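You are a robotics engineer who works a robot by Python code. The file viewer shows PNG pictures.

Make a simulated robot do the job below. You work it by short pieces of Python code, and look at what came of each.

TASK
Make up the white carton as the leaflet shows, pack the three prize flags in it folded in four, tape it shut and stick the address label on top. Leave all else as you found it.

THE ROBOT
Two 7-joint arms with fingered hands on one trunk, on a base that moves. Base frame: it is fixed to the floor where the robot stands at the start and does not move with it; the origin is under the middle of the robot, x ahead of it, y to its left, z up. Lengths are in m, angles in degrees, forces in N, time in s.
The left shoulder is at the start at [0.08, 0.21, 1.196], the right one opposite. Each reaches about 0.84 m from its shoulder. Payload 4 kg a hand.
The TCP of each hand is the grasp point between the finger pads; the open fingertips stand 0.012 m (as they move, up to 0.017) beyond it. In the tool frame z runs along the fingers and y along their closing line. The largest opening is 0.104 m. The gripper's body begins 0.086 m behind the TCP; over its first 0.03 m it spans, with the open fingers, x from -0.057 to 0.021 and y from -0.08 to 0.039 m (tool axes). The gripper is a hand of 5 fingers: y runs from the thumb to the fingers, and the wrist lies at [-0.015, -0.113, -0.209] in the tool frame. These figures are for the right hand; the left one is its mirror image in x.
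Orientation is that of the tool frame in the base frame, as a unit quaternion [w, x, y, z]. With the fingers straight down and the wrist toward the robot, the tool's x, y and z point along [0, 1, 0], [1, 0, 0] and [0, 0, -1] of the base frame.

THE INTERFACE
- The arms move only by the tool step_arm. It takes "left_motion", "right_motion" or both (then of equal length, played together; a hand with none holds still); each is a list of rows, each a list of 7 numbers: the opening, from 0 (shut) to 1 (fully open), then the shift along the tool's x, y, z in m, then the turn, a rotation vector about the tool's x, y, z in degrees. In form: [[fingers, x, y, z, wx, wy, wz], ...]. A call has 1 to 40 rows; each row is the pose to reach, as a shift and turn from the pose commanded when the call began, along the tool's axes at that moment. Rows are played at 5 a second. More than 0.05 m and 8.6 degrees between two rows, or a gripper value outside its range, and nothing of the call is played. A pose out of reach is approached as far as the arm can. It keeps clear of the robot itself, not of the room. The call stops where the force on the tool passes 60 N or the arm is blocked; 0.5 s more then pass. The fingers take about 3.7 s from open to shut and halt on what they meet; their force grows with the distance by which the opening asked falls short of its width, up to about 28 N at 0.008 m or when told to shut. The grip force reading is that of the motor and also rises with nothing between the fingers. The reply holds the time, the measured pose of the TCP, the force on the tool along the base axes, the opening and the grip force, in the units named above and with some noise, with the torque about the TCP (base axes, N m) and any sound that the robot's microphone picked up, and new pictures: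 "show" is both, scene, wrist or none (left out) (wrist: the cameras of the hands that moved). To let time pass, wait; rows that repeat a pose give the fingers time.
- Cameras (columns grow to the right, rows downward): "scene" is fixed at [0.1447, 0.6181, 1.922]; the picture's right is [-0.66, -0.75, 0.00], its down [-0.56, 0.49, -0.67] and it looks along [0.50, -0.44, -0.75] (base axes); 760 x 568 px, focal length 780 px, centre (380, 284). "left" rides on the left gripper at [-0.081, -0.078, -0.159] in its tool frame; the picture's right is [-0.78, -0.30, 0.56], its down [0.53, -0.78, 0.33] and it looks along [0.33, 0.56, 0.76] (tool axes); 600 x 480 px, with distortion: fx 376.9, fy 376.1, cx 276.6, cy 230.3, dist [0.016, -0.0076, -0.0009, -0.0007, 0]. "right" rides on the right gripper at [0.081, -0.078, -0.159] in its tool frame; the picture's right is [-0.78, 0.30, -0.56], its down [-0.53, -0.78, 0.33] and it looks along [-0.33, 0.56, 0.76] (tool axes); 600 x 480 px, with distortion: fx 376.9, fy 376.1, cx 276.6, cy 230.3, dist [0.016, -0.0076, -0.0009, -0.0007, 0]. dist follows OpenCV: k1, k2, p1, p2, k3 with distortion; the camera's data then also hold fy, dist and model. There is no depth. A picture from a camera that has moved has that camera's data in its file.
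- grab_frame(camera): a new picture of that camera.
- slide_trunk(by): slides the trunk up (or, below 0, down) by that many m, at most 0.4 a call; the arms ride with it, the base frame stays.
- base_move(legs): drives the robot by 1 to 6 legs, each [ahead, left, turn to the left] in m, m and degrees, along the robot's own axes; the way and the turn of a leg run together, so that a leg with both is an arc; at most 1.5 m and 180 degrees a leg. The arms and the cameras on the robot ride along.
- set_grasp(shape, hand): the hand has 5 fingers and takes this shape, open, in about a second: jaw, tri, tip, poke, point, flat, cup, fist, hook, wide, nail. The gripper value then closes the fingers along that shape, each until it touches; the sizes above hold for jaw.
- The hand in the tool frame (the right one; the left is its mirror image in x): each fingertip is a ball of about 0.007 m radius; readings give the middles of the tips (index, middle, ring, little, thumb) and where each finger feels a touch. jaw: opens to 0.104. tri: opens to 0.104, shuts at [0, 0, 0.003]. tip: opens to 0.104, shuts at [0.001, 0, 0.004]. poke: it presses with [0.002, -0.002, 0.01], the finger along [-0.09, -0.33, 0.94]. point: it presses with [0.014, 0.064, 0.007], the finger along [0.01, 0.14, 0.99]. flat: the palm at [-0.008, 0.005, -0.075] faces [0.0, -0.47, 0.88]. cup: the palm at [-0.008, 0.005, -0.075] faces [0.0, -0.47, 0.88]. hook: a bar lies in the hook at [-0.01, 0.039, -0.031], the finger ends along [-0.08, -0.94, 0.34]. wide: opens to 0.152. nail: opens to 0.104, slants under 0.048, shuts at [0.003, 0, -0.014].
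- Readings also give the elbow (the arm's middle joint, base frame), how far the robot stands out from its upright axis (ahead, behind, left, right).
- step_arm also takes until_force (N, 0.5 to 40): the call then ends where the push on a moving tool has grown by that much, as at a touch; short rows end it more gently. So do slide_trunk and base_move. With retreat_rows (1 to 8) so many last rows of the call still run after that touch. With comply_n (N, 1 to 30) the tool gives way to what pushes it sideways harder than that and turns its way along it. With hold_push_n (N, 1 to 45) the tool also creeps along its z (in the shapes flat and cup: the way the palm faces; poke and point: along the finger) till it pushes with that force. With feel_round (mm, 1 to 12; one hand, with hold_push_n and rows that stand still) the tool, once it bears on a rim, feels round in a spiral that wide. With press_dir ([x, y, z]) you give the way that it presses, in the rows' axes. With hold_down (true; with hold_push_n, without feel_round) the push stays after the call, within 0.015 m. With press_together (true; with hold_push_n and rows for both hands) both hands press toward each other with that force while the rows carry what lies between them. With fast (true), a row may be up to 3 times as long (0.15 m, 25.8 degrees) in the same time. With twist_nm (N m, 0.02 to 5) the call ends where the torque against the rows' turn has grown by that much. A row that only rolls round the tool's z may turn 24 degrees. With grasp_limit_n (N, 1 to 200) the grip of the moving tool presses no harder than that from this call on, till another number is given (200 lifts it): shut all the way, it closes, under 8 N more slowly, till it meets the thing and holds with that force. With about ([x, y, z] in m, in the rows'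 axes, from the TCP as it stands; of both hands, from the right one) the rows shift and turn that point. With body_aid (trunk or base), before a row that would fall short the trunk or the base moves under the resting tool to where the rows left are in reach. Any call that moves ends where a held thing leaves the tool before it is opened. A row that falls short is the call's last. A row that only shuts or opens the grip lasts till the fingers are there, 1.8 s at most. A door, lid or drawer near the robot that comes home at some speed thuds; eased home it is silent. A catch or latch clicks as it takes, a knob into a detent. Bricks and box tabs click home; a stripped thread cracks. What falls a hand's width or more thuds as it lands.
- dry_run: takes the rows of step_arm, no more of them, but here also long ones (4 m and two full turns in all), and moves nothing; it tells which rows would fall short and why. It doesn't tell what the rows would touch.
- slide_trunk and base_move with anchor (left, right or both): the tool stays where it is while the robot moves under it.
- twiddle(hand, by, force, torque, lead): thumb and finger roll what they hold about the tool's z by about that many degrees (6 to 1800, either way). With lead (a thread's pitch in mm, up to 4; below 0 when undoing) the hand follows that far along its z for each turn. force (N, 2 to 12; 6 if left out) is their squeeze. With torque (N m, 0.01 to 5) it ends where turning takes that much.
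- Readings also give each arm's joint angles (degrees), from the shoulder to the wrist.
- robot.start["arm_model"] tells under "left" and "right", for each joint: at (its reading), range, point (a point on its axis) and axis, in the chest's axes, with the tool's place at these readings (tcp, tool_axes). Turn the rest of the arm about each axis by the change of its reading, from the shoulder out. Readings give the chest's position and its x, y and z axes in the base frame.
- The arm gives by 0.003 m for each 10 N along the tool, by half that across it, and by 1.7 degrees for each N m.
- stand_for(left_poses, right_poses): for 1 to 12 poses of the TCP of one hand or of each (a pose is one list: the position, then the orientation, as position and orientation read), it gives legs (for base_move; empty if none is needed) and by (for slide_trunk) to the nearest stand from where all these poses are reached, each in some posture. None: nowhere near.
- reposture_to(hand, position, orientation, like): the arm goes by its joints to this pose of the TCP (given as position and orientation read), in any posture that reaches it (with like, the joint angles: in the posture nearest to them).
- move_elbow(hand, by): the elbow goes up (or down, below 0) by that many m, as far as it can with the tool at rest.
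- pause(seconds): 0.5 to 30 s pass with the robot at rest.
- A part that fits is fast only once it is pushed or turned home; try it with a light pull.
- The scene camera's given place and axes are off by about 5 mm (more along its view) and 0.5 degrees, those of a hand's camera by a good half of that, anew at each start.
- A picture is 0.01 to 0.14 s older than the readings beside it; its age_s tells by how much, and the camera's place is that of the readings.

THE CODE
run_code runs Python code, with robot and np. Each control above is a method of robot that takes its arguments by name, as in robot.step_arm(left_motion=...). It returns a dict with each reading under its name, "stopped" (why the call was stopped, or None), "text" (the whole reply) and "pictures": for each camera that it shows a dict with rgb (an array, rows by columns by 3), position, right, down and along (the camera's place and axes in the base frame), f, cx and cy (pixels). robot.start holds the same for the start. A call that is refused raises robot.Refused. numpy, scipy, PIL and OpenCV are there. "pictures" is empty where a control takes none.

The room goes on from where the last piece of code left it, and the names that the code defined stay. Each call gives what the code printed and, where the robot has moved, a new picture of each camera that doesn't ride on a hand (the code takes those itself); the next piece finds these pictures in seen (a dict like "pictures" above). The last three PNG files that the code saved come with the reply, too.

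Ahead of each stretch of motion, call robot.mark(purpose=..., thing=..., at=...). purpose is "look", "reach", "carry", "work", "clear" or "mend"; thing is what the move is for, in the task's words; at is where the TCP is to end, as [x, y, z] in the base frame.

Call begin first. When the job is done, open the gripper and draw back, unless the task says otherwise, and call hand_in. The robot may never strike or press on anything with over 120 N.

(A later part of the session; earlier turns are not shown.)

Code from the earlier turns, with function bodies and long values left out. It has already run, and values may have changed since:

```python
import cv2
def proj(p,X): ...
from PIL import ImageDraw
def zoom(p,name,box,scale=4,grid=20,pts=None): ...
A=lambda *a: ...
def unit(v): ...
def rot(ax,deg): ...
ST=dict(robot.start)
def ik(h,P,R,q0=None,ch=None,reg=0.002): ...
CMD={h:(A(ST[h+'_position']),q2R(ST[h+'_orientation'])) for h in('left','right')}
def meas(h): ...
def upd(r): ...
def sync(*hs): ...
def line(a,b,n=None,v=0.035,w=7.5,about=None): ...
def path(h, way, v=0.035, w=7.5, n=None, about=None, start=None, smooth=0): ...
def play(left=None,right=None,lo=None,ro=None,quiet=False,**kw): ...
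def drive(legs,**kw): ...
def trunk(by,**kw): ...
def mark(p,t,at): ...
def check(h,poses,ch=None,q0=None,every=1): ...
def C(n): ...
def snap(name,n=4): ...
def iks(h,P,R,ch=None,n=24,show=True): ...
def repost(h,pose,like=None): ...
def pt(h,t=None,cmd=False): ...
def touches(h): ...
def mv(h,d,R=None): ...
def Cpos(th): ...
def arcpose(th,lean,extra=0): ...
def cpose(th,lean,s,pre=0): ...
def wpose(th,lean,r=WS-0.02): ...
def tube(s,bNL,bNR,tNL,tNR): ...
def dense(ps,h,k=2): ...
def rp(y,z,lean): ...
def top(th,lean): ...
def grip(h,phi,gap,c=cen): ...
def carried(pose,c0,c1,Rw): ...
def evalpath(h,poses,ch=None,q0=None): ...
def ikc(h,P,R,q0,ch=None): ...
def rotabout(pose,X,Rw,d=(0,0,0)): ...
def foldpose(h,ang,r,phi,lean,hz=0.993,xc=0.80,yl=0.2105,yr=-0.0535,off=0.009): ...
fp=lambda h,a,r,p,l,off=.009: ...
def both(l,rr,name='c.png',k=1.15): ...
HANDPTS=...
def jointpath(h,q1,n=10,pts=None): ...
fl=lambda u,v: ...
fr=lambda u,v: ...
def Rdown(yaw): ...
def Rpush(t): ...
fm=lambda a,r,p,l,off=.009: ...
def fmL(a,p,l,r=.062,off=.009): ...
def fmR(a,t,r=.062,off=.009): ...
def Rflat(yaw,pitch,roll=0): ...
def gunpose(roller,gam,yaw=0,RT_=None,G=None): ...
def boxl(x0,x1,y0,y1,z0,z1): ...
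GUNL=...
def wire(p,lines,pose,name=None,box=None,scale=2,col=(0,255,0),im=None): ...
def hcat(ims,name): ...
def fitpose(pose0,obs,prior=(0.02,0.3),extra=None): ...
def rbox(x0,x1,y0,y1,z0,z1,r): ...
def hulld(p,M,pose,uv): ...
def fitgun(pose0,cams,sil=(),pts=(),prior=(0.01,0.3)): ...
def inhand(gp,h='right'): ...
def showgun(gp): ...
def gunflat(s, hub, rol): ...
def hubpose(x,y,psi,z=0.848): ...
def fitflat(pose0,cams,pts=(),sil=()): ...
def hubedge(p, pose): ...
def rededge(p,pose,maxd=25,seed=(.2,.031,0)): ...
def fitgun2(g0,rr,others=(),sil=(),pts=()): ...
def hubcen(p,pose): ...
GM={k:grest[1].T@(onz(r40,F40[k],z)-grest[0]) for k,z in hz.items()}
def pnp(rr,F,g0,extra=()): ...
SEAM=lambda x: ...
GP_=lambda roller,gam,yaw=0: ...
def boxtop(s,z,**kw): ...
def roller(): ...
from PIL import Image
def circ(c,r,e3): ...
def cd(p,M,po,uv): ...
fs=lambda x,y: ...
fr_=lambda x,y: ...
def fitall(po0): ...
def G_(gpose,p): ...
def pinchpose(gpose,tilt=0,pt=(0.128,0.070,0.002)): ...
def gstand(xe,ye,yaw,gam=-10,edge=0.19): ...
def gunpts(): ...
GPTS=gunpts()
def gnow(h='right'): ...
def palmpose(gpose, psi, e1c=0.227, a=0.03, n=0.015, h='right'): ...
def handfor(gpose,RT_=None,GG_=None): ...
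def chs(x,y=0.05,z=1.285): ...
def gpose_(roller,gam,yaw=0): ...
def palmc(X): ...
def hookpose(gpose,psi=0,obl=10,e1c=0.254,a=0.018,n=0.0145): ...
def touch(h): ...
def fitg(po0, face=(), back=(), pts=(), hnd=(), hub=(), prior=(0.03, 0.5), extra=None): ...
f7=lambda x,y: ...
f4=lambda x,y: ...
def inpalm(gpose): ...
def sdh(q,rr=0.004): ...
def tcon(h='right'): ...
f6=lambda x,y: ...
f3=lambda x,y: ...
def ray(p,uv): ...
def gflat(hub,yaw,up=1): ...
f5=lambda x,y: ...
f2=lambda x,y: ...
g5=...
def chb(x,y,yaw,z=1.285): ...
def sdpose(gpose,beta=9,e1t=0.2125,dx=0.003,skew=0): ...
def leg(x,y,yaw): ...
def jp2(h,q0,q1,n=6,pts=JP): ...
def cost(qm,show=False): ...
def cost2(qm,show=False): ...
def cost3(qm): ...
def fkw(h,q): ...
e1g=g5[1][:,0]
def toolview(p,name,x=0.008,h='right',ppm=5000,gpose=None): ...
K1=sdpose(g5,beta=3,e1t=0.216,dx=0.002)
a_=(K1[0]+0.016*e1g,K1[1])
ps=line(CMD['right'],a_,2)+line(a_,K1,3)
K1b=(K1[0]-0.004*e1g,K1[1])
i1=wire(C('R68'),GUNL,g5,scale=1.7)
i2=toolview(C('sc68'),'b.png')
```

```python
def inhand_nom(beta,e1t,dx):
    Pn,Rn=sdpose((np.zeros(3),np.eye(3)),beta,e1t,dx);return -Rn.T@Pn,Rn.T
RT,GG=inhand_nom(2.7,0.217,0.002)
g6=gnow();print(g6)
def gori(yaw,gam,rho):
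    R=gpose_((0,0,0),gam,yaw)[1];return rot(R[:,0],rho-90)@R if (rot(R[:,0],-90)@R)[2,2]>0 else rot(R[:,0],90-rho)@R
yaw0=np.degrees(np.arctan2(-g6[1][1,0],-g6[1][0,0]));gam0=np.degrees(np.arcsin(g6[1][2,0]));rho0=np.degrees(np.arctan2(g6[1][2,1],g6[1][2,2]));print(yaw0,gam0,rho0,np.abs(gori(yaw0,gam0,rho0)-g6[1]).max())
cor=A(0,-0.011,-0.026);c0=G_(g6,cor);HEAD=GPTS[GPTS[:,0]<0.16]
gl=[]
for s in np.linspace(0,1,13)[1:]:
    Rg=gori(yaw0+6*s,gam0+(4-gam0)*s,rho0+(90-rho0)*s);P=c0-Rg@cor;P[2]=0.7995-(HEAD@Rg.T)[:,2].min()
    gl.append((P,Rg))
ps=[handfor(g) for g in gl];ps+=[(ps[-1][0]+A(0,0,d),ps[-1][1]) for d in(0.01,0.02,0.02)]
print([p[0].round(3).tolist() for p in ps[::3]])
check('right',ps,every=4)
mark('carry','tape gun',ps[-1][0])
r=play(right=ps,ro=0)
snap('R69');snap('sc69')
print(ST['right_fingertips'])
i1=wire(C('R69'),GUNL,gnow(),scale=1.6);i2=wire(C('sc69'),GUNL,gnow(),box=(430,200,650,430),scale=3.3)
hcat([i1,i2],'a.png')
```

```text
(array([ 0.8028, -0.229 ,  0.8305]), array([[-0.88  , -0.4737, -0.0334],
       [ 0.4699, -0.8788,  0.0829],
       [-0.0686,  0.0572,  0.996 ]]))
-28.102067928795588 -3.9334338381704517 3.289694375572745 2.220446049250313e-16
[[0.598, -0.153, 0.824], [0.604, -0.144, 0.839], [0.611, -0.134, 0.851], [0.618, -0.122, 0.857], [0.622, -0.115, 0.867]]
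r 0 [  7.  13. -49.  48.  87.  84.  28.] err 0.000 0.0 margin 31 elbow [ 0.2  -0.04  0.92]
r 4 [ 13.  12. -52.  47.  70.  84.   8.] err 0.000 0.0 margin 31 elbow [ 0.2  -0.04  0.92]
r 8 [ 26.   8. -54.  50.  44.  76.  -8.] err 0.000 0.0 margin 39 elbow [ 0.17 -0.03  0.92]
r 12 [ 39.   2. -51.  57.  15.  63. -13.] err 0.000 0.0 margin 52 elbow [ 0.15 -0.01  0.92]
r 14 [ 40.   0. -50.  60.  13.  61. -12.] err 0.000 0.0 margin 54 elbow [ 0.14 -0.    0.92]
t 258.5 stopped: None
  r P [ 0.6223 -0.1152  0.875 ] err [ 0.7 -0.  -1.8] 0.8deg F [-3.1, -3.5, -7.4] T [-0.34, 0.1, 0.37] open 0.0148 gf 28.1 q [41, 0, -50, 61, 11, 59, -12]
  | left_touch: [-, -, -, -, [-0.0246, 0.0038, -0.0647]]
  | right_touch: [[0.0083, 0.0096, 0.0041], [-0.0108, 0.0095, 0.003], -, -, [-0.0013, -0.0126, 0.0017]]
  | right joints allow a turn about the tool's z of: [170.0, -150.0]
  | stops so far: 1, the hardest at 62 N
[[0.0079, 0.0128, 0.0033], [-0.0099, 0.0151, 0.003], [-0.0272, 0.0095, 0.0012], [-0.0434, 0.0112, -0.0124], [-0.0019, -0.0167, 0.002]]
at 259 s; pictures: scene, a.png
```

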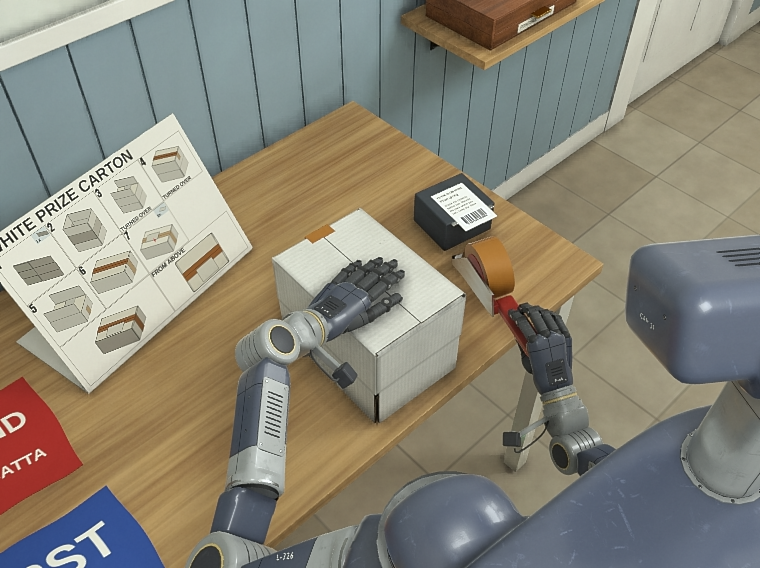

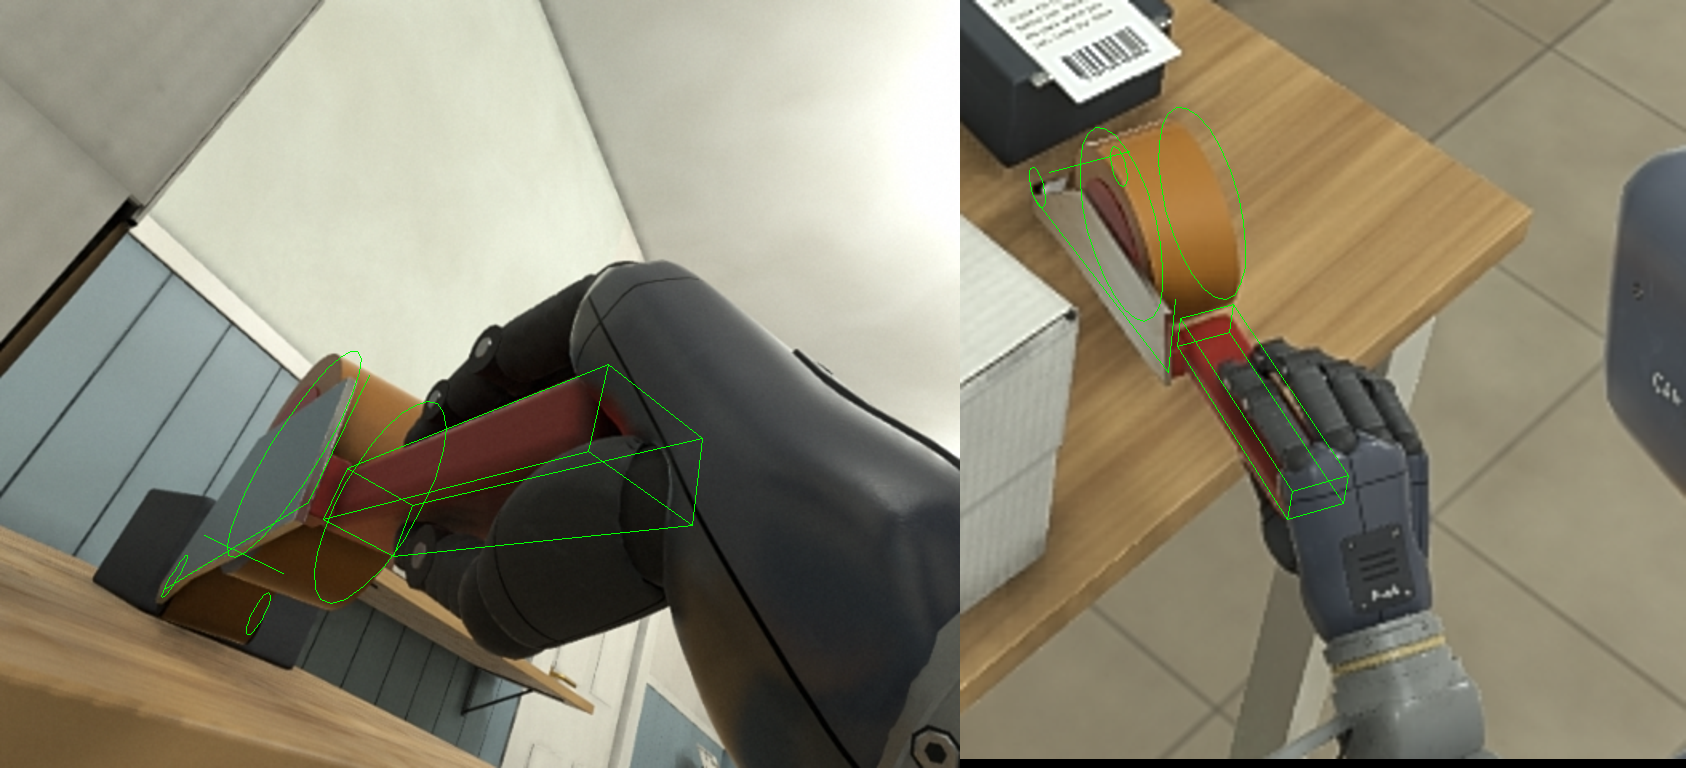

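```python
snap('R70',8);snap('sc70',8)
def bright(p,g=0.7):
    q=dict(p);q['rgb']=(255*(p['rgb']/255.)**g).astype(np.uint8);return q
zoom(bright(C('R70')),'a.png',(80,200,300,420),5,20)
zoom(C('sc70'),'b.png',(440,225,560,345),8,10)
```

```text
at 259 s; pictures: a.png, b.png
```

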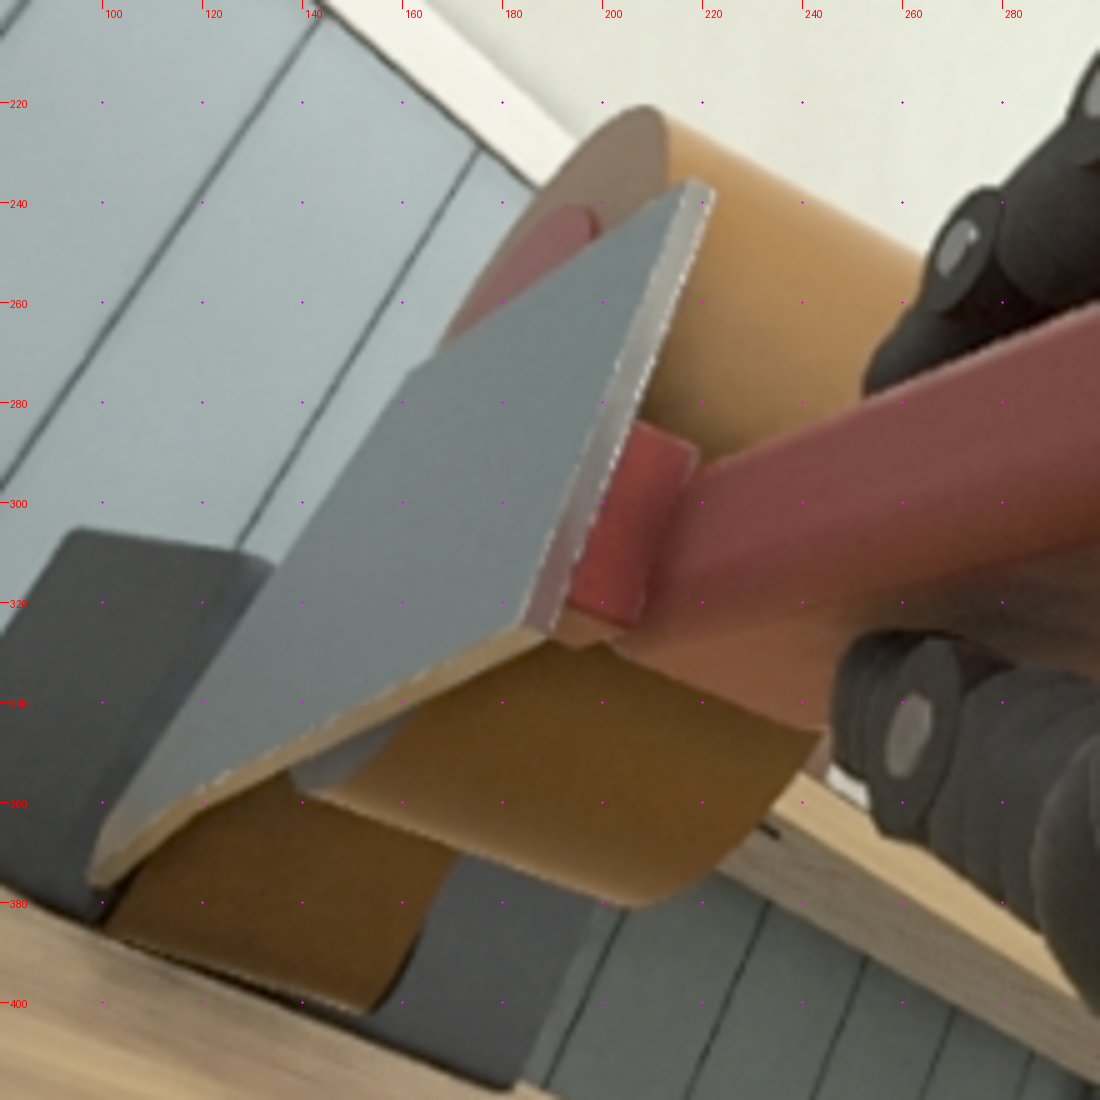

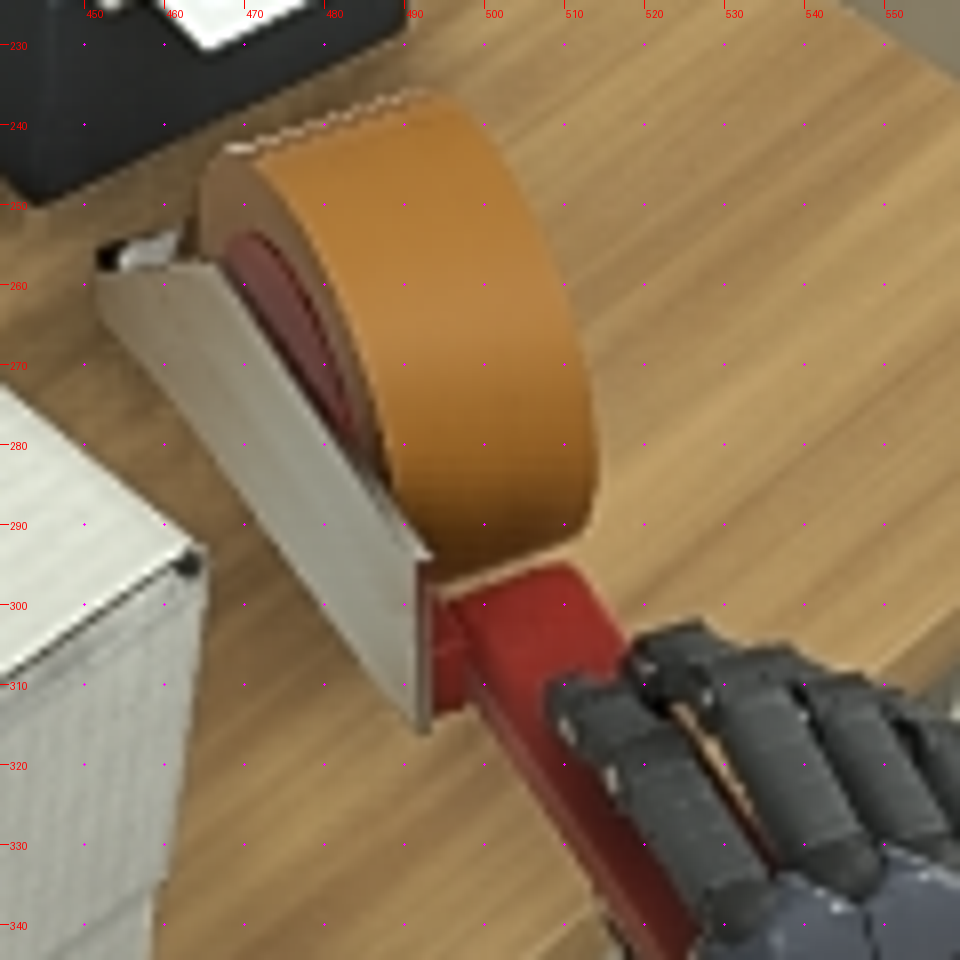

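```python
fA=lambda x,y:(80+x/5-.5,200+y/5-.5);fB=lambda x,y:(440+x/8-.5,225+y/8-.5)
S_=C('sc70');R_=C('R70')
aO=A(0.1785,0.0726,0.029);aI=A(0.1785,0.0726,0.026);bO=A(0.1778,0.0177,0.029);bI=A(0.1778,0.0177,0.026)
ROLLER=np.vstack([circ((0,0),.012,-.025)[::4],circ((0,0),.012,.025)[::4]])
g7=fitg(gnow(),face=[(R_,[fA(*q) for q in[(650,105),(668,140),(540,190),(470,300),(296,785)]]),(S_,[fB(*q) for q in[(200,200),(235,152),(290,205),(350,335),(392,470)]])],
  back=[(R_,[fA(*q) for q in[(650,907),(720,868),(780,790)]]),(S_,[fB(*q) for q in[(450,100),(510,180),(575,330),(599,450),(590,515)]])],
  pts=[(R_,fA(690,178),aO),(R_,fA(715,192),aI),(R_,fA(523,622),bO),(R_,fA(550,636),bI),(R_,fA(412,370),GM['c']),(S_,fB(415,557),aO),(S_,fB(415,735),bO),(S_,fB(212,265),GM['c'])],
  extra=lambda po: 0.35*cd(R_,ROLLER,po,[fA(130,938),fA(350,1008),fA(405,980)]))
RT,GG=inhand(g7);showgun(g7);print(g7)
P,R=meas('right');print('touch in gun',((P+A([t for t in r['right_touch'] if t is not None])@R.T-g7[0])@g7[1]).round(4))
print('butt in tool',RT+GG@A(.293,.0315,0))
wire(bright(R_),GUNL,g7,'a.png',box=(80,200,420,420),scale=4)
```

```text
res [-0.5 -0.2 -0.2 -0.5 -0.1 -0.5  0.1  0.3 -0.1  0.4  0.   0.  -0.6 -0.3 -0.5  0.   0.4 -0.   0.2  0.1  0.  -0.1 -0.1  0.2 -0.2 -0.   0.4 -0.3 -0.2  0.5  0.3
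 -0.1  0.5 -0.8 -0.5 -0.4  0. ]
roller [ 0.8146 -0.1963  0.8176] in tool [-0.0027 -0.0295  0.2144] rotvec [ 3.2 90.  -4.8] TCP in gun [ 0.2138  0.0335 -0.    ]
(array([ 0.8146, -0.1963,  0.8176]), array([[-0.9208,  0.1377,  0.3648],
       [ 0.3731,  0.0392,  0.927 ],
       [ 0.1134,  0.9897, -0.0875]]))
touch in gun [[ 0.2095  0.0437  0.0074]
 [ 0.2107  0.0419 -0.0116]
 [ 0.2123  0.0208 -0.0002]]
butt in tool [-0.0002 -0.0034 -0.0791]
at 259 s; pictures: a.png
```

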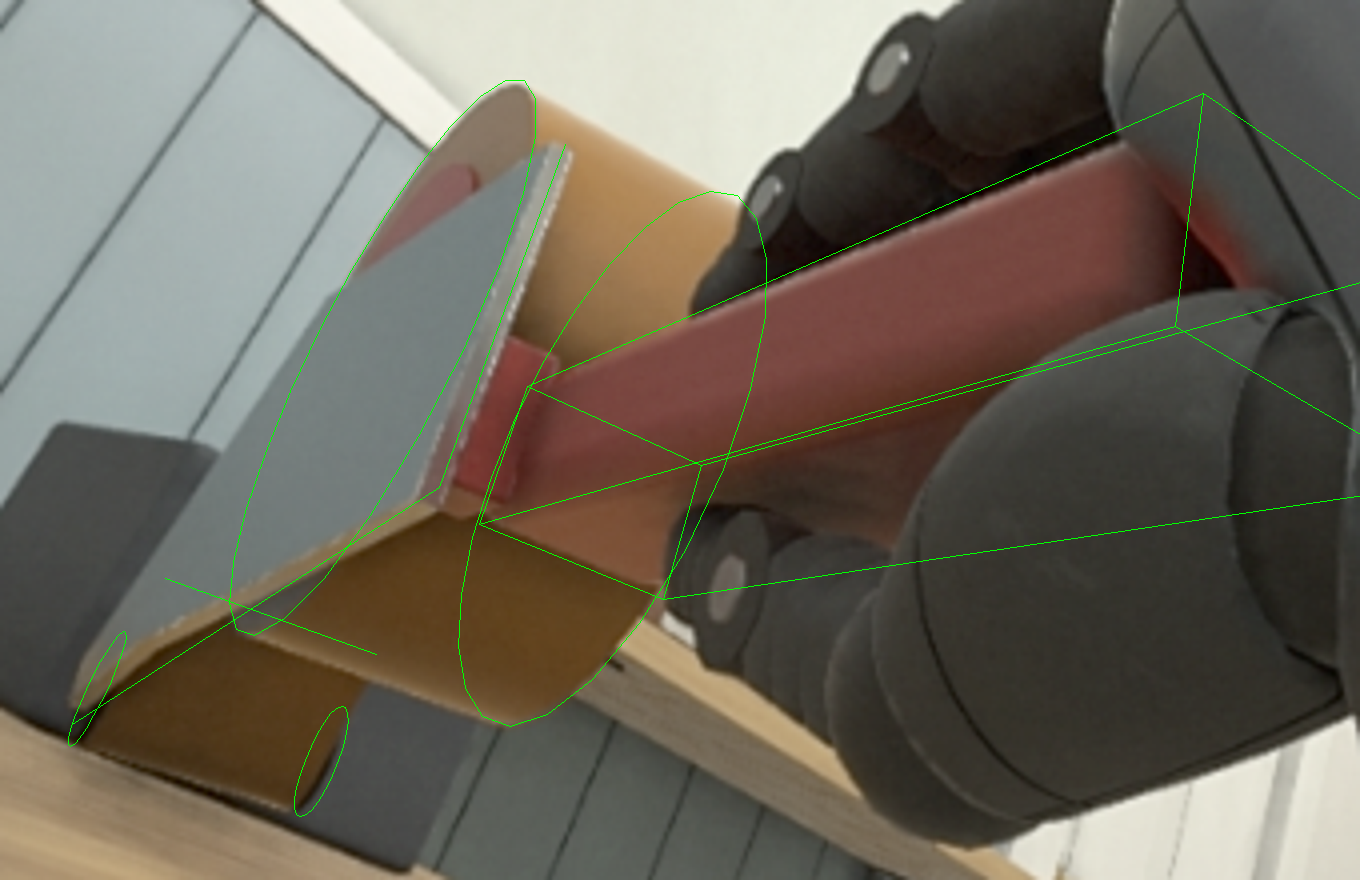

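```python
XF,XN,ZT,YS=0.916,0.651,0.995,0.081
def HP(roller,gam,yaw=0): return handfor(gpose_(roller,gam,yaw))
qn=A(ST['right_joint angles'])
for cz in(1.22,1.30):
  for bx in(0.28,0.33):
    ch=chb(bx,0.22,-20,cz)
    seq=path('right',[HP((XF+0.03,YS,1.03),60),HP((XF+0.02,YS,0.945),88),HP((XF,YS,0.995),88),HP((XF,YS,1.007),45)],start=HP((0.80+bx-0.16,-0.12,1.0),45),v=0.06,w=12)
    mm,ee,els,qs=evalpath('right',seq,ch,qn);ml,el,elsl,ql=evalpath('left',[CMD['left']]*3,ch)
    i=np.argmin(qs[:,5]);print('A',cz,bx,'margin %.0f err %.3f'%(mm,ee),qs[i].round(0),els[i].round(2),'end',qs[-1].round(0),'| left %.0f'%ml,ql[-1].round(0))
  for bx in(0.02,0.08):
    ch=chb(bx,0.22,-20,cz)
    seq=path('right',[HP((XF-0.03,YS,1.007),20),HP((XN,YS,1.007),12),HP((XN-0.012,YS,0.94),8),HP((XN-0.012,YS,0.94),50)],start=HP((XF,YS,1.007),45),v=0.06,w=12)
    mm,ee,els,q2=evalpath('right',seq,ch,qs[-1]);ml,el,elsl,ql=evalpath('left',[mv('left',(0,0.07,0))]*3,ch)
    print('B',cz,bx,'margin %.0f err %.3f'%(mm,ee),'| left %.0f %.3f'%(ml,el),ql[-1].round(0))
    for q,e in zip(q2[::2],els[::2]): print('     ',q.round(0),e.round(2))
```

```text
A 1.22 0.28 margin 21 err 0.000 [-10.  90. -43.  55.  31. -87.  31.] [ 0.58 -0.07  1.2 ] end [ 11.  61. -60. 115.  -0. -82.  54.] | left 40 [ 67.  41. -89. 104.  77. -46. -39.]
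A 1.22 0.33 margin 19 err 0.000 [ -5.  85. -43.  72.  32. -96.  36.] [ 0.62 -0.09  1.18] end [ 14.  61. -63. 125.  -1. -90.  56.] | left 31 [  76.   39. -100.  114.   69.  -43.  -32.]
B 1.22 0.02 margin 15 err 0.000 | left 27 0.000 [ 32.  66. -57.  29. 115. -66. -85.]
      [ -2.  68. -62.  62. -20. -39.  77.] [ 0.28 -0.1   1.1 ]
      [ 10.  48. -71.  81. -62. -44. 101.] [ 0.2  -0.13  1.01]
      [ 30.  32. -88. 102. -75. -47.  99.] [ 0.11 -0.14  0.97]
      [  52.   36. -124.  112.  -88.  -65.  108.] [ 0.07 -0.18  0.99]
      [  50.   37. -126.  109.  -84.  -66.  109.] [ 0.07 -0.19  0.99]
      [ 27.  51. -89. 120. -25. -71.  73.] [ 0.17 -0.19  1.03]
B 1.22 0.08 margin 1 err 0.000 | left 53 0.000 [ 45.  58. -64.  55. 109. -60. -73.]
      [  5.  63. -64.  80. -19. -48.  72.] [ 0.32 -0.13  1.08]
      [ 19.  40. -77.  95. -61. -46.  94.] [ 0.22 -0.14  0.99]
      [  44.   33. -107.  113.  -76.  -54.   97.] [ 0.14 -0.16  0.97]
      [  53.   43. -140.  120.  -90.  -80.  106.] [ 0.14 -0.21  1.01]
      [  48.   46. -141.  116.  -83.  -85.  109.] [ 0.16 -0.22  1.02]
      [  32.   54. -100.  131.  -29.  -82.   78.] [ 0.22 -0.21  1.05]
A 1.3 0.28 margin 31 err 0.000 [-10.  76. -39.  62.  22. -84.  31.] [ 0.57 -0.06  1.21] end [  9.  35. -55. 115. -17. -68.  44.] | left 34 [ 73.  30. -94.  94.  79. -44. -57.]
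A 1.3 0.33 margin 22 err 0.000 [ -6.  71. -39.  78.  21. -92.  34.] [ 0.6  -0.08  1.19] end [ 14.  30. -62. 125. -21. -73.  43.] | left 27 [  80.   39. -113.  103.   78.  -30.  -48.]
B 1.3 0.02 margin 12 err 0.000 | left 5 0.000 [  22.   65.  -52.    7.  119.  -68. -103.]
      [ -6.  56. -51.  57. -41. -31.  83.] [ 0.26 -0.07  1.12]
      [  8.  39. -68.  72. -83. -42. 118.] [ 0.18 -0.1   1.06]
      [  35.   21.  -90.   91. -100.  -42.  118.] [ 0.07 -0.1   1.02]
      [  57.   31. -132.   98. -100.  -67.  123.] [ 0.05 -0.17  1.05]
      [  53.   32. -132.   94.  -95.  -68.  123.] [ 0.06 -0.17  1.05]
      [  36.   41. -102.  112.  -41.  -62.   82.] [ 0.12 -0.18  1.08]
B 1.3 0.08 margin 0 err 0.006 | left 42 0.000 [ 41.  52. -62.  44. 111. -59. -87.]
      [  0.  47. -53.  76. -37. -38.  73.] [ 0.28 -0.09  1.09]
      [ 18.  27. -72.  85. -87. -39. 111.] [ 0.18 -0.1   1.03]
      [  56.   25. -118.  101.  -96.  -51.  115.] [ 0.1  -0.14  1.03]
      [  56.   39. -147.  105.  -97.  -83.  119.] [ 0.12 -0.2   1.08]
      [  41.   44. -146.  100.  -84.  -94.  121.] [ 0.18 -0.2   1.1 ]
      [  36.   54. -119.  122.  -42.  -79.   95.] [ 0.21 -0.22  1.13]
at 259 s; pictures: none, as the robot has not moved
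```

```python
tg=HP((0.81,-0.155,0.98),50)
mark('carry','tape gun',HP((XF+0.03,YS,0.945),88)[0])
ps=path('right',[HP((0.812,-0.185,0.87),15,-16),tg],smooth=1)
r=play(right=ps,ro=0)
r=drive([leg(0.27,0.27,-20)],anchor='left');sync('right')
r=trunk(0.045,anchor='left');sync('right')
snap('R71');snap('sc71')
i1=wire(bright(C('R71')),GUNL,gnow(),box=(60,180,420,440),scale=3);i2=wire(C('sc71'),GUNL,gnow(),box=(250,80,550,380),scale=2.6)
hcat([i1,i2],'a.png');print(gnow()[0])
```

```text
t 264.2 stopped: None
  r P [ 0.6776 -0.1486  1.1102] err [-20.6   6.4 -55.1] 9.9deg F [-1.0, -1.3, -4.5] T [0.0, 0.36, 0.1] open 0.0142 gf 27.7 q [56, 100, -109, 109, 164, 41, -58]
  | left_touch: [-, -, -, -, [-0.0252, 0.0038, -0.0647]]
  | right_touch: [[0.0078, 0.0091, 0.004], [-0.0106, 0.0087, 0.0035], -, -, [0.0008, -0.0134, 0.0022]]
  | right hand out of reach, approached as far as the arm can: row 8 (row 8: the arm would meet the robot's body; short by 0.025 m and 4.0 degrees)
  | right joints allow a turn about the tool's z of: [0.0, 0.0]
  | stops so far: 1, the hardest at 62 N
!! off command right (np.float64(0.059201949633050324), np.float64(9.933477091534524))
t 267.2 stopped: None
  l P [0.7453 0.1197 0.9347] err [0. 0. 0.] 0.0deg F [-1.5, -2.2, 0.8] T [0.01, -0.11, 0.02] open 0.0 gf 0.2 q [54, 45, -86, 99, 73, -38, -29]
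  r P [ 0.7877 -0.098   1.11  ] err [0. 0. 0.] 0.0deg F [-2.9, -0.7, -3.9] T [-0.08, 0.29, 0.01] open 0.0128 gf 27.9 q [56, 100, -109, 109, 164, 41, -58]
  | left_touch: [-, -, -, -, [-0.0251, 0.0039, -0.0659]]
  | right_touch: [[0.0059, 0.0079, 0.004], [-0.0106, 0.0073, 0.0028], -, -, [0.0002, -0.0146, 0.0029]]
  | stops so far: 1, the hardest at 62 N
[0.2641, 0.274, -19.9] [0.2728, 0.2694, 1.219]
t 268.6 stopped: None
  l P [0.7453 0.1191 0.9346] err [0. 0. 0.] 0.0deg F [-0.4, -2.5, 0.2] T [-0.06, -0.07, 0.13] open 0.0 gf 0.0 q [55, 41, -90, 93, 76, -35, -40]
  r P [ 0.7872 -0.0986  1.1538] err [0. 0. 0.] 0.0deg F [-2.8, -1.3, -4.6] T [-0.18, 0.24, 0.15] open 0.0128 gf 28.1 q [56, 100, -110, 109, 164, 41, -58]
  | left_touch: [-, -, -, -, [-0.0217, 0.0049, -0.0638]]
  | right_touch: [[0.0061, 0.0079, 0.004], [-0.0103, 0.0068, 0.0033], -, -, [-0.0002, -0.013, 0.0031]]
  | stops so far: 1, the hardest at 62 N
[0.2719, 0.2688, 1.2648]
[ 0.9258 -0.1121  0.9881]
at 269 s; pictures: scene, a.png
```

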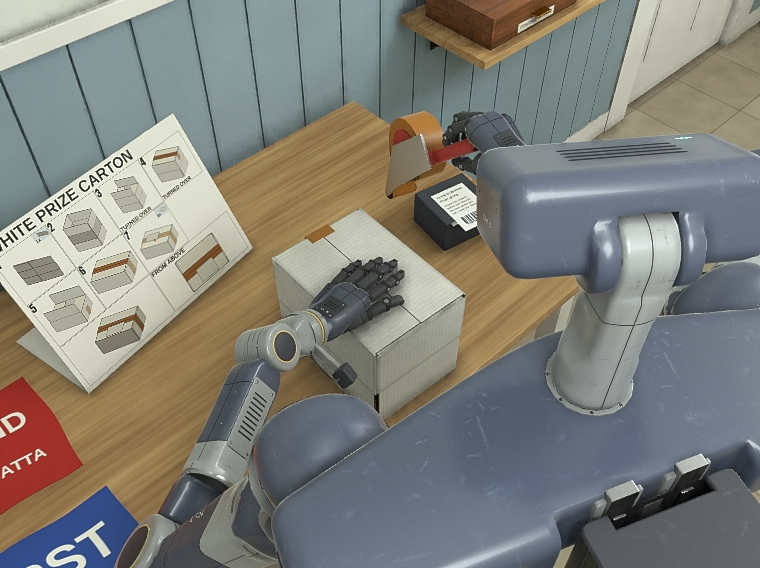

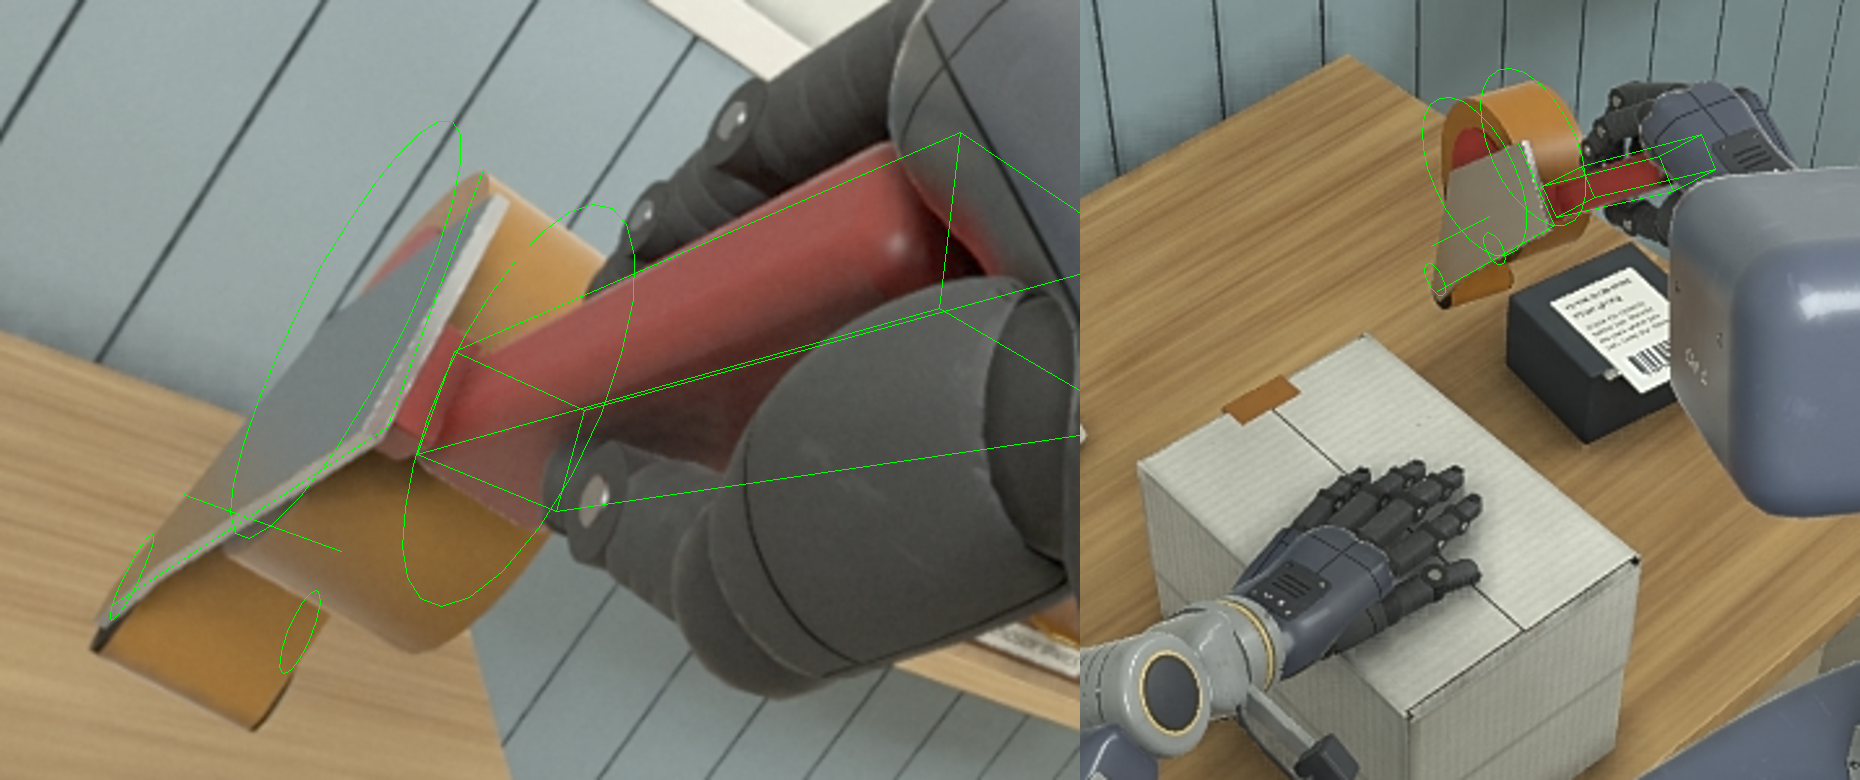

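```python
print(r['text'])
snap('R72',8);snap('sc72',8);snap('L72')
zoom(bright(C('R72')),'a.png',(70,220,290,440),5,20)
zoom(C('sc72'),'b.png',(370,95,490,215),8,10)
Image.fromarray(C('L72')['rgb']).resize((900,720),Image.BICUBIC).save('c.png')
```

```text
time_s: 268.6
left_position: [0.7453, 0.1191, 0.9346]
left_orientation: [0.236, 0.966, 0.099, 0.025]
left_ft_force: [-0.4, -2.5, 0.2]
left_torque: [-0.06, -0.07, 0.13]
left_opening: 0.0
left_grasp_force: 0.0
left_shape: flat
left_fingertips: [[-0.012, 0.0968, -0.0245], [0.0107, 0.105, -0.0201], [0.0327, 0.0968, -0.0236], [0.0556, 0.0748, -0.0356], [-0.0397, 0.0572, -0.0471]]
left_touch: [-, -, -, -, [-0.0217, 0.0049, -0.0638]]
left_joint angles: [55.9, 41.2, -90.0, 93.8, 76.5, -35.2, -40.0]
left_elbow: [0.563, 0.573, 1.039]
right_position: [0.7872, -0.0986, 1.1538]
right_orientation: [0.291, 0.694, 0.594, 0.283]
right_ft_force: [-2.8, -1.3, -4.6]
right_torque: [-0.18, 0.24, 0.15]
right_opening: 0.0128
right_grasp_force: 28.1
right_shape: jaw
right_fingertips: [[0.0058, 0.0115, 0.0036], [-0.01, 0.0124, 0.0031], [-0.0272, 0.0095, 0.0012], [-0.0434, 0.0112, -0.0124], [0.0007, -0.0195, 0.0021]]
right_touch: [[0.0061, 0.0079, 0.004], [-0.0103, 0.0068, 0.0033], -, -, [-0.0002, -0.013, 0.0031]]
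right_joint angles: [56.0, 100.8, -110.5, 109.6, 164.2, 41.2, -58.0]
right_elbow: [0.326, -0.243, 1.328]
trunk travel left (down, up): [-0.639, 0.201]
robot x, y, heading: [0.2638, 0.2739, -19.9]
stands out: [0.64, 0.27, 0.46, 0.54]
chest position: [0.2719, 0.2688, 1.2648]
chest axes: [[0.9406, -0.3394, -0.0029], [0.3394, 0.9406, 0.0004], [0.0026, -0.0014, 1.0]]
stops so far: 1, the hardest at 62 N
at 269 s; pictures: a.png, b.png, c.png
```

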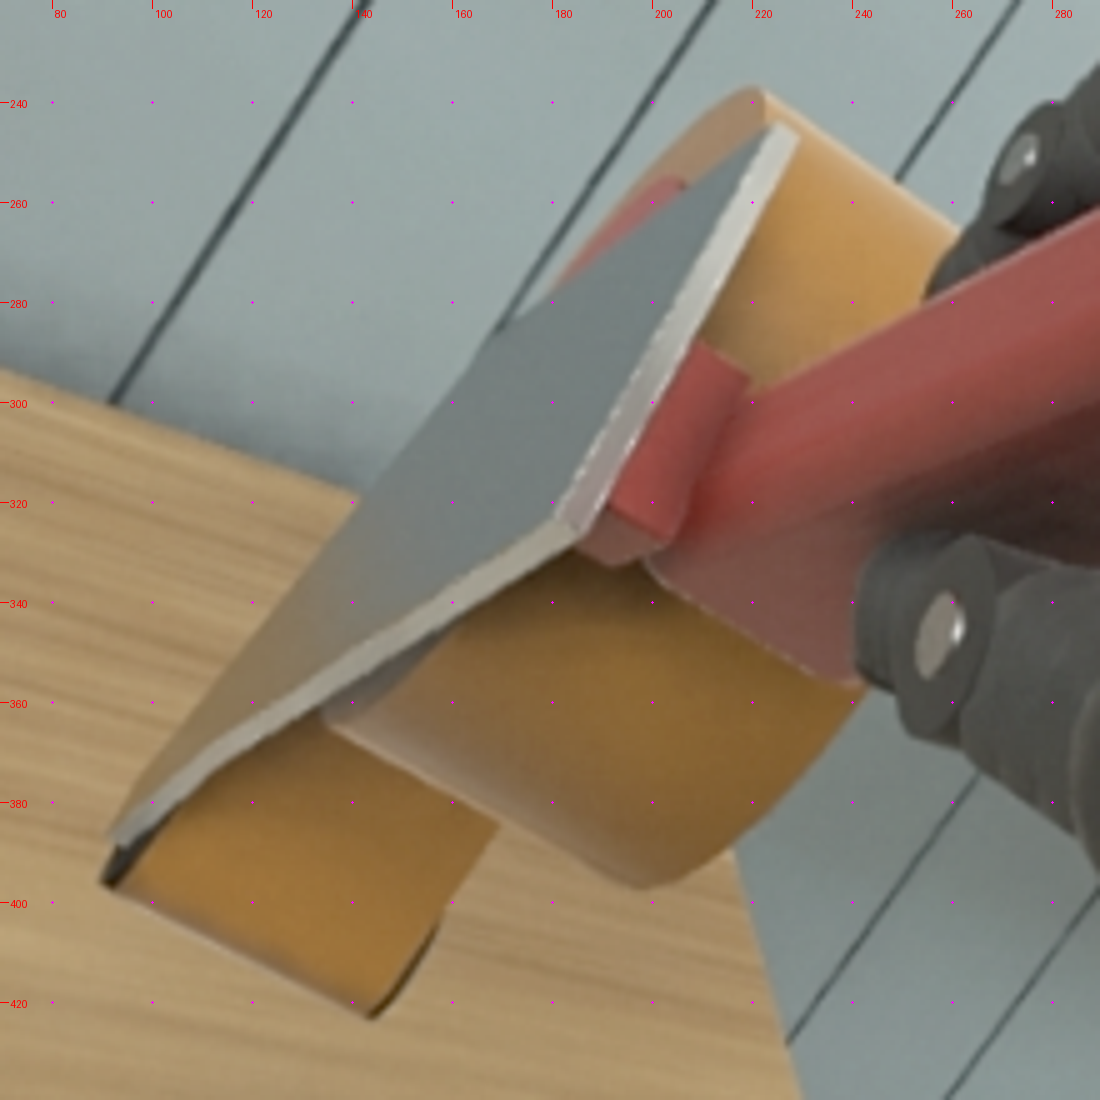

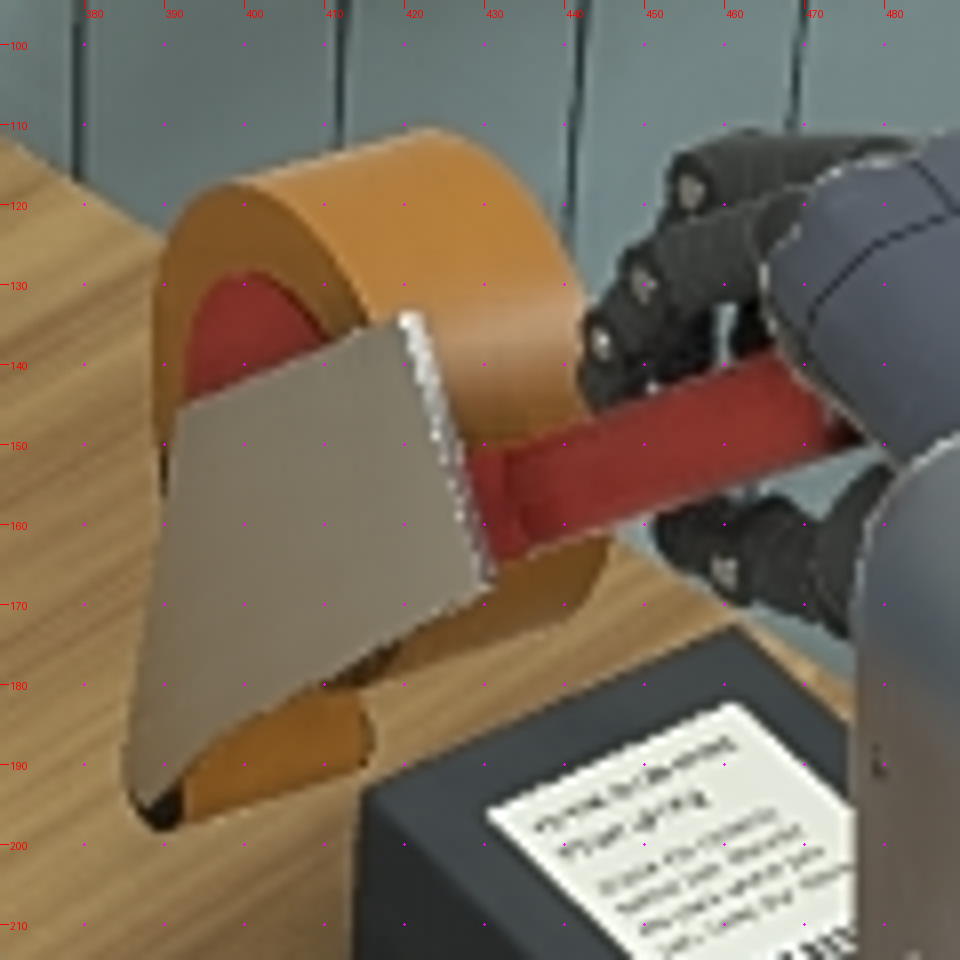

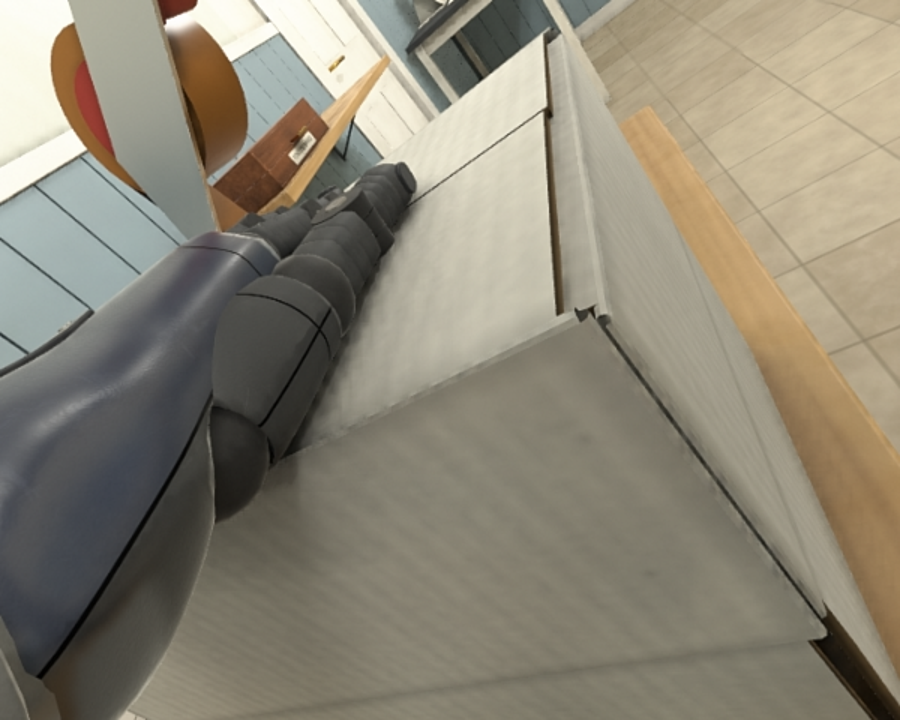

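```python
fA=lambda x,y:(70+x/5-.5,220+y/5-.5);fB=lambda x,y:(370+x/8-.5,95+y/8-.5)
S_=C('sc72');R_=C('R72')
g8=fitg(gnow(),face=[(R_,[fA(*q) for q in[(755,87),(690,125),(600,220),(322,712)]]),(S_,[fB(*q) for q in[(152,340),(175,225),(230,184),(300,218),(360,305)]])],
  back=[(R_,[fA(*q) for q in[(650,888),(730,845),(830,735)]]),(S_,[fB(*q) for q in[(450,130),(520,190),(575,285),(605,560),(570,615)]])],
  pts=[(R_,fA(775,122),aO),(R_,fA(800,138),aI),(R_,fA(555,518),bO),(R_,fA(580,536),bI),(R_,fA(497,332),GM['c']),(S_,fB(400,315),aO),(S_,fB(485,590),bO),(S_,fB(180,412),GM['c'])],
  extra=lambda po: 0.35*cd(R_,ROLLER,po,[fA(130,895),fA(360,1015),fA(420,960)]))
RT0,GG0=RT.copy(),GG.copy()
RT,GG=inhand(g8);showgun(g8);print(g8)
def gripinfo():
    b=RT+GG@A(.293,.0315,0);e1=GG[:,0];e2=GG[:,1]
    print('roller in tool',RT.round(4),'butt',b.round(4),'beta %.1f skew %.1f roll %.1f'%(np.degrees(np.arcsin(-e1[1])),np.degrees(np.arcsin(e1[0])),np.degrees(np.arcsin(e2[0]))))
gripinfo()
P,R=meas('right');print('touch in gun',((P+A([t for t in r['right_touch'] if t is not None])@R.T-g8[0])@g8[1]).round(4))
iks('right',*CMD['right'],n=20)
```

```text
res [-0.5 -0.3 -0.  -0.4 -0.6 -0.9 -0.4  0.  -0.1 -0.4 -0.4 -0.6 -0.  -0.5 -0.4  0.  -0.1 -0.   0.  -0.4 -0.1 -0.2  0.3 -0.2  0.1  0.1  0.1  0.2  0.4 -0.4 -0.3
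 -0.2 -1.3 -0.9 -0.5 -0.2]
roller [ 0.9163 -0.1116  0.978 ] in tool [-0.0039 -0.0433  0.2141] rotvec [-1.4 88.3  4.5] TCP in gun [0.2155 0.0357 0.0001]
(array([ 0.9163, -0.1116,  0.978 ]), array([[-0.7109,  0.6747,  0.1985],
       [ 0.0914, -0.1913,  0.9773],
       [ 0.6974,  0.7128,  0.0744]]))
roller in tool [-0.0039 -0.0433  0.2141] butt [ 0.0023 -0.0014 -0.0775] beta -2.1 skew 1.6 roll -3.8
touch in gun [[ 0.212   0.0433  0.0069]
 [ 0.2122  0.0433 -0.0096]
 [ 0.2119  0.0228 -0.0008]]
r [ 61.  75. -92. 109.  -2. -36.  80.] elbow [ 0.3  -0.24  1.19] margin 38
r [  39.   32.  -42.  109. -159.   46. -172.] elbow [ 0.34 -0.08  1.  ] margin 0
r [ 24.  27. -23. 109.  22. -49.  -3.] elbow [ 0.35 -0.04  0.99] margin 38
r [  0.  25.   6. 109.  22. -53. -16.] elbow [0.38 0.01 0.99] margin 38
r [-30.  32.  44. 109.  21. -59. -34.] elbow [0.42 0.09 1.  ] margin 38
at 269 s; pictures: none, as the robot has not moved
```

```python
qn=A(ST['right_joint angles'])
def gunpath(q0,q1,n=10,show=False):
    out=[]
    for s in np.linspace(0,1,n+1):
        P,R=fkw('right',q0+(q1-q0)*s);gg=(P+R@RT,R@GG);X=gg[0]+GPTS@gg[1].T
        ov=X[(X[:,0]>0.63)&(X[:,0]<0.93)&(X[:,1]>-0.03)]
        out.append(np.r_[gg[0],np.degrees(np.arcsin(gg[1][2,0])),np.degrees(np.arcsin(gg[1][2,2])),X[:,2].min(),ov[:,2].min() if len(ov) else 9,P,X[:,0].max()])
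    out=np.array(out)
    if show: print(out.round(2))
    return out
cands=[]
for rol,gam in(((0.92,-0.11,1.0),45),((0.94,-0.08,1.03),45),((0.94,0.0,1.06),45),((0.95,-0.06,1.03),60),((0.95,0.08,1.06),55)):
    tg=HP(rol,gam)
    for q0_ in(A(61,75,-92,109,-2,-36,80),A(45,50,-65,109,10,-45,40),A(24,27,-23,109,22,-49,-3)):
        q,e,a,el=ik('right',*tg,q0_);o=gunpath(qn,q)
        print(rol,gam,q.round(0),'tilt max %.0f'%np.abs(o[:,4]).max(),'gam min %.0f'%o[:,3].min(),'zmin %.3f over box %.3f'%(o[:,5].min(),o[:,6].min()),'len %.2f'%np.linalg.norm(np.diff(o[:,:3],axis=0),axis=1).sum(),'xmax %.2f'%o[:,10].max())
```

```text
(0.92, -0.11, 1.0) 45 [ 64.  88. -94. 102.   6. -15.  81.] tilt max 9 gam min 34 zmin 0.958 over box 0.958 len 0.50 xmax 0.96
(0.92, -0.11, 1.0) 45 [ 63.  70. -79. 102.  41. -23.  29.] tilt max 9 gam min 33 zmin 0.967 over box 0.995 len 0.44 xmax 0.96
(0.92, -0.11, 1.0) 45 [ 30.  36. -22. 102.  45. -55. -20.] tilt max 9 gam min 17 zmin 0.967 over box 1.070 len 0.86 xmax 0.99
(0.94, -0.08, 1.03) 45 [ 58.  94. -92. 102.  12. -21.  81.] tilt max 9 gam min 35 zmin 0.967 over box 0.969 len 0.52 xmax 0.96
(0.94, -0.08, 1.03) 45 [ 53.  67. -69. 102.  39. -34.  26.] tilt max 9 gam min 32 zmin 0.967 over box 1.020 len 0.52 xmax 0.96
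(0.94, -0.08, 1.03) 45 [ 25.  42. -23. 102.  38. -56. -11.] tilt max 11 gam min 18 zmin 0.967 over box 1.073 len 0.85 xmax 0.99
(0.94, 0.0, 1.06) 45 [ 48.  95. -86. 108.  18. -38.  77.] tilt max 10 gam min 37 zmin 0.958 over box 0.958 len 0.61 xmax 0.96
(0.94, 0.0, 1.06) 45 [ 40.  65. -62. 108.  26. -50.  36.] tilt max 9 gam min 33 zmin 0.967 over box 1.021 len 0.64 xmax 0.96
(0.94, 0.0, 1.06) 45 [ 14.  45. -25. 108.  23. -62.   4.] tilt max 14 gam min 22 zmin 0.967 over box 1.057 len 0.89 xmax 0.98
(0.95, -0.06, 1.03) 60 [ 40.  95. -78.  82.  64. -39.  31.] tilt max 7 gam min 37 zmin 0.967 over box 1.016 len 0.42 xmax 1.00
(0.95, -0.06, 1.03) 60 [ 32.  76. -53.  82.  50. -56.  16.] tilt max 6 gam min 34 zmin 0.967 over box 1.055 len 0.54 xmax 1.01
(0.95, -0.06, 1.03) 60 [ 14.  63. -22.  82.  34. -70.  -2.] tilt max 15 gam min 26 zmin 0.967 over box 1.087 len 0.78 xmax 1.02
(0.95, 0.08, 1.06) 55 [ 28. 102. -82.  95.  40. -50.  65.] tilt max 9 gam min 39 zmin 0.967 over box 0.968 len 0.59 xmax 0.99
(0.95, 0.08, 1.06) 55 [ 19.  77. -57.  95.  30. -65.  40.] tilt max 7 gam min 36 zmin 0.967 over box 1.021 len 0.64 xmax 0.99
(0.95, 0.08, 1.06) 55 [ -1.  61. -26.  95.  15. -75.  15.] tilt max 17 gam min 28 zmin 0.967 over box 1.077 len 0.82 xmax 1.00
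at 269 s; pictures: none, as the robot has not moved
```

```python
tg=HP((0.955,-0.05,1.04),62);qg=ik('right',*tg,A(32,76,-53,82,50,-56,16))[0];print(qg.round(0))
o=gunpath(qn,qg,10,True)
Pl,Rl=meas('left');LH=Pl+HANDPTS['left']@Rl.T;print(LH.round(3))
```

```text
[ 28.  80. -53.  78.  52. -58.  16.]
[[ 0.91 -0.11  0.98 44.15  4.2   0.97  9.    0.79 -0.1   1.16  0.94]
 [ 0.96 -0.01  1.04 38.13  6.13  1.02  1.06  0.81 -0.04  1.2   0.97]
 [ 0.97  0.07  1.08 34.66  5.29  1.07  1.1   0.82  0.02  1.23  0.98]
 [ 0.96  0.12  1.1  33.9   2.88  1.09  1.12  0.82  0.06  1.25  0.98]
 [ 0.96  0.15  1.11 35.45  0.03  1.1   1.12  0.82  0.08  1.27  0.98]
 [ 0.96  0.16  1.11 38.64 -2.45  1.1   1.12  0.83  0.09  1.27  0.98]
 [ 0.96  0.14  1.1  42.75 -4.1   1.09  1.11  0.84  0.08  1.27  0.98]
 [ 0.96  0.11  1.09 47.27 -4.67  1.07  1.11  0.85  0.07  1.27  1.  ]
 [ 0.97  0.06  1.07 51.95 -4.1   1.06  1.11  0.87  0.04  1.26  1.01]
 [ 0.97  0.    1.06 56.81 -2.45  1.05  1.11  0.88 -0.    1.26  1.02]
 [ 0.95 -0.05  1.04 62.   -0.    1.03  1.09  0.89 -0.05  1.25  1.01]]
[[0.748 0.044 0.997]
 [0.773 0.038 1.   ]
 [0.793 0.052 1.001]
 [0.809 0.081 1.001]
 [0.702 0.08  1.002]
 [0.715 0.141 0.997]
 [0.787 0.165 1.006]
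 [0.637 0.242 1.04 ]
 [0.72  0.315 1.068]]
at 269 s; pictures: none, as the robot has not moved
```

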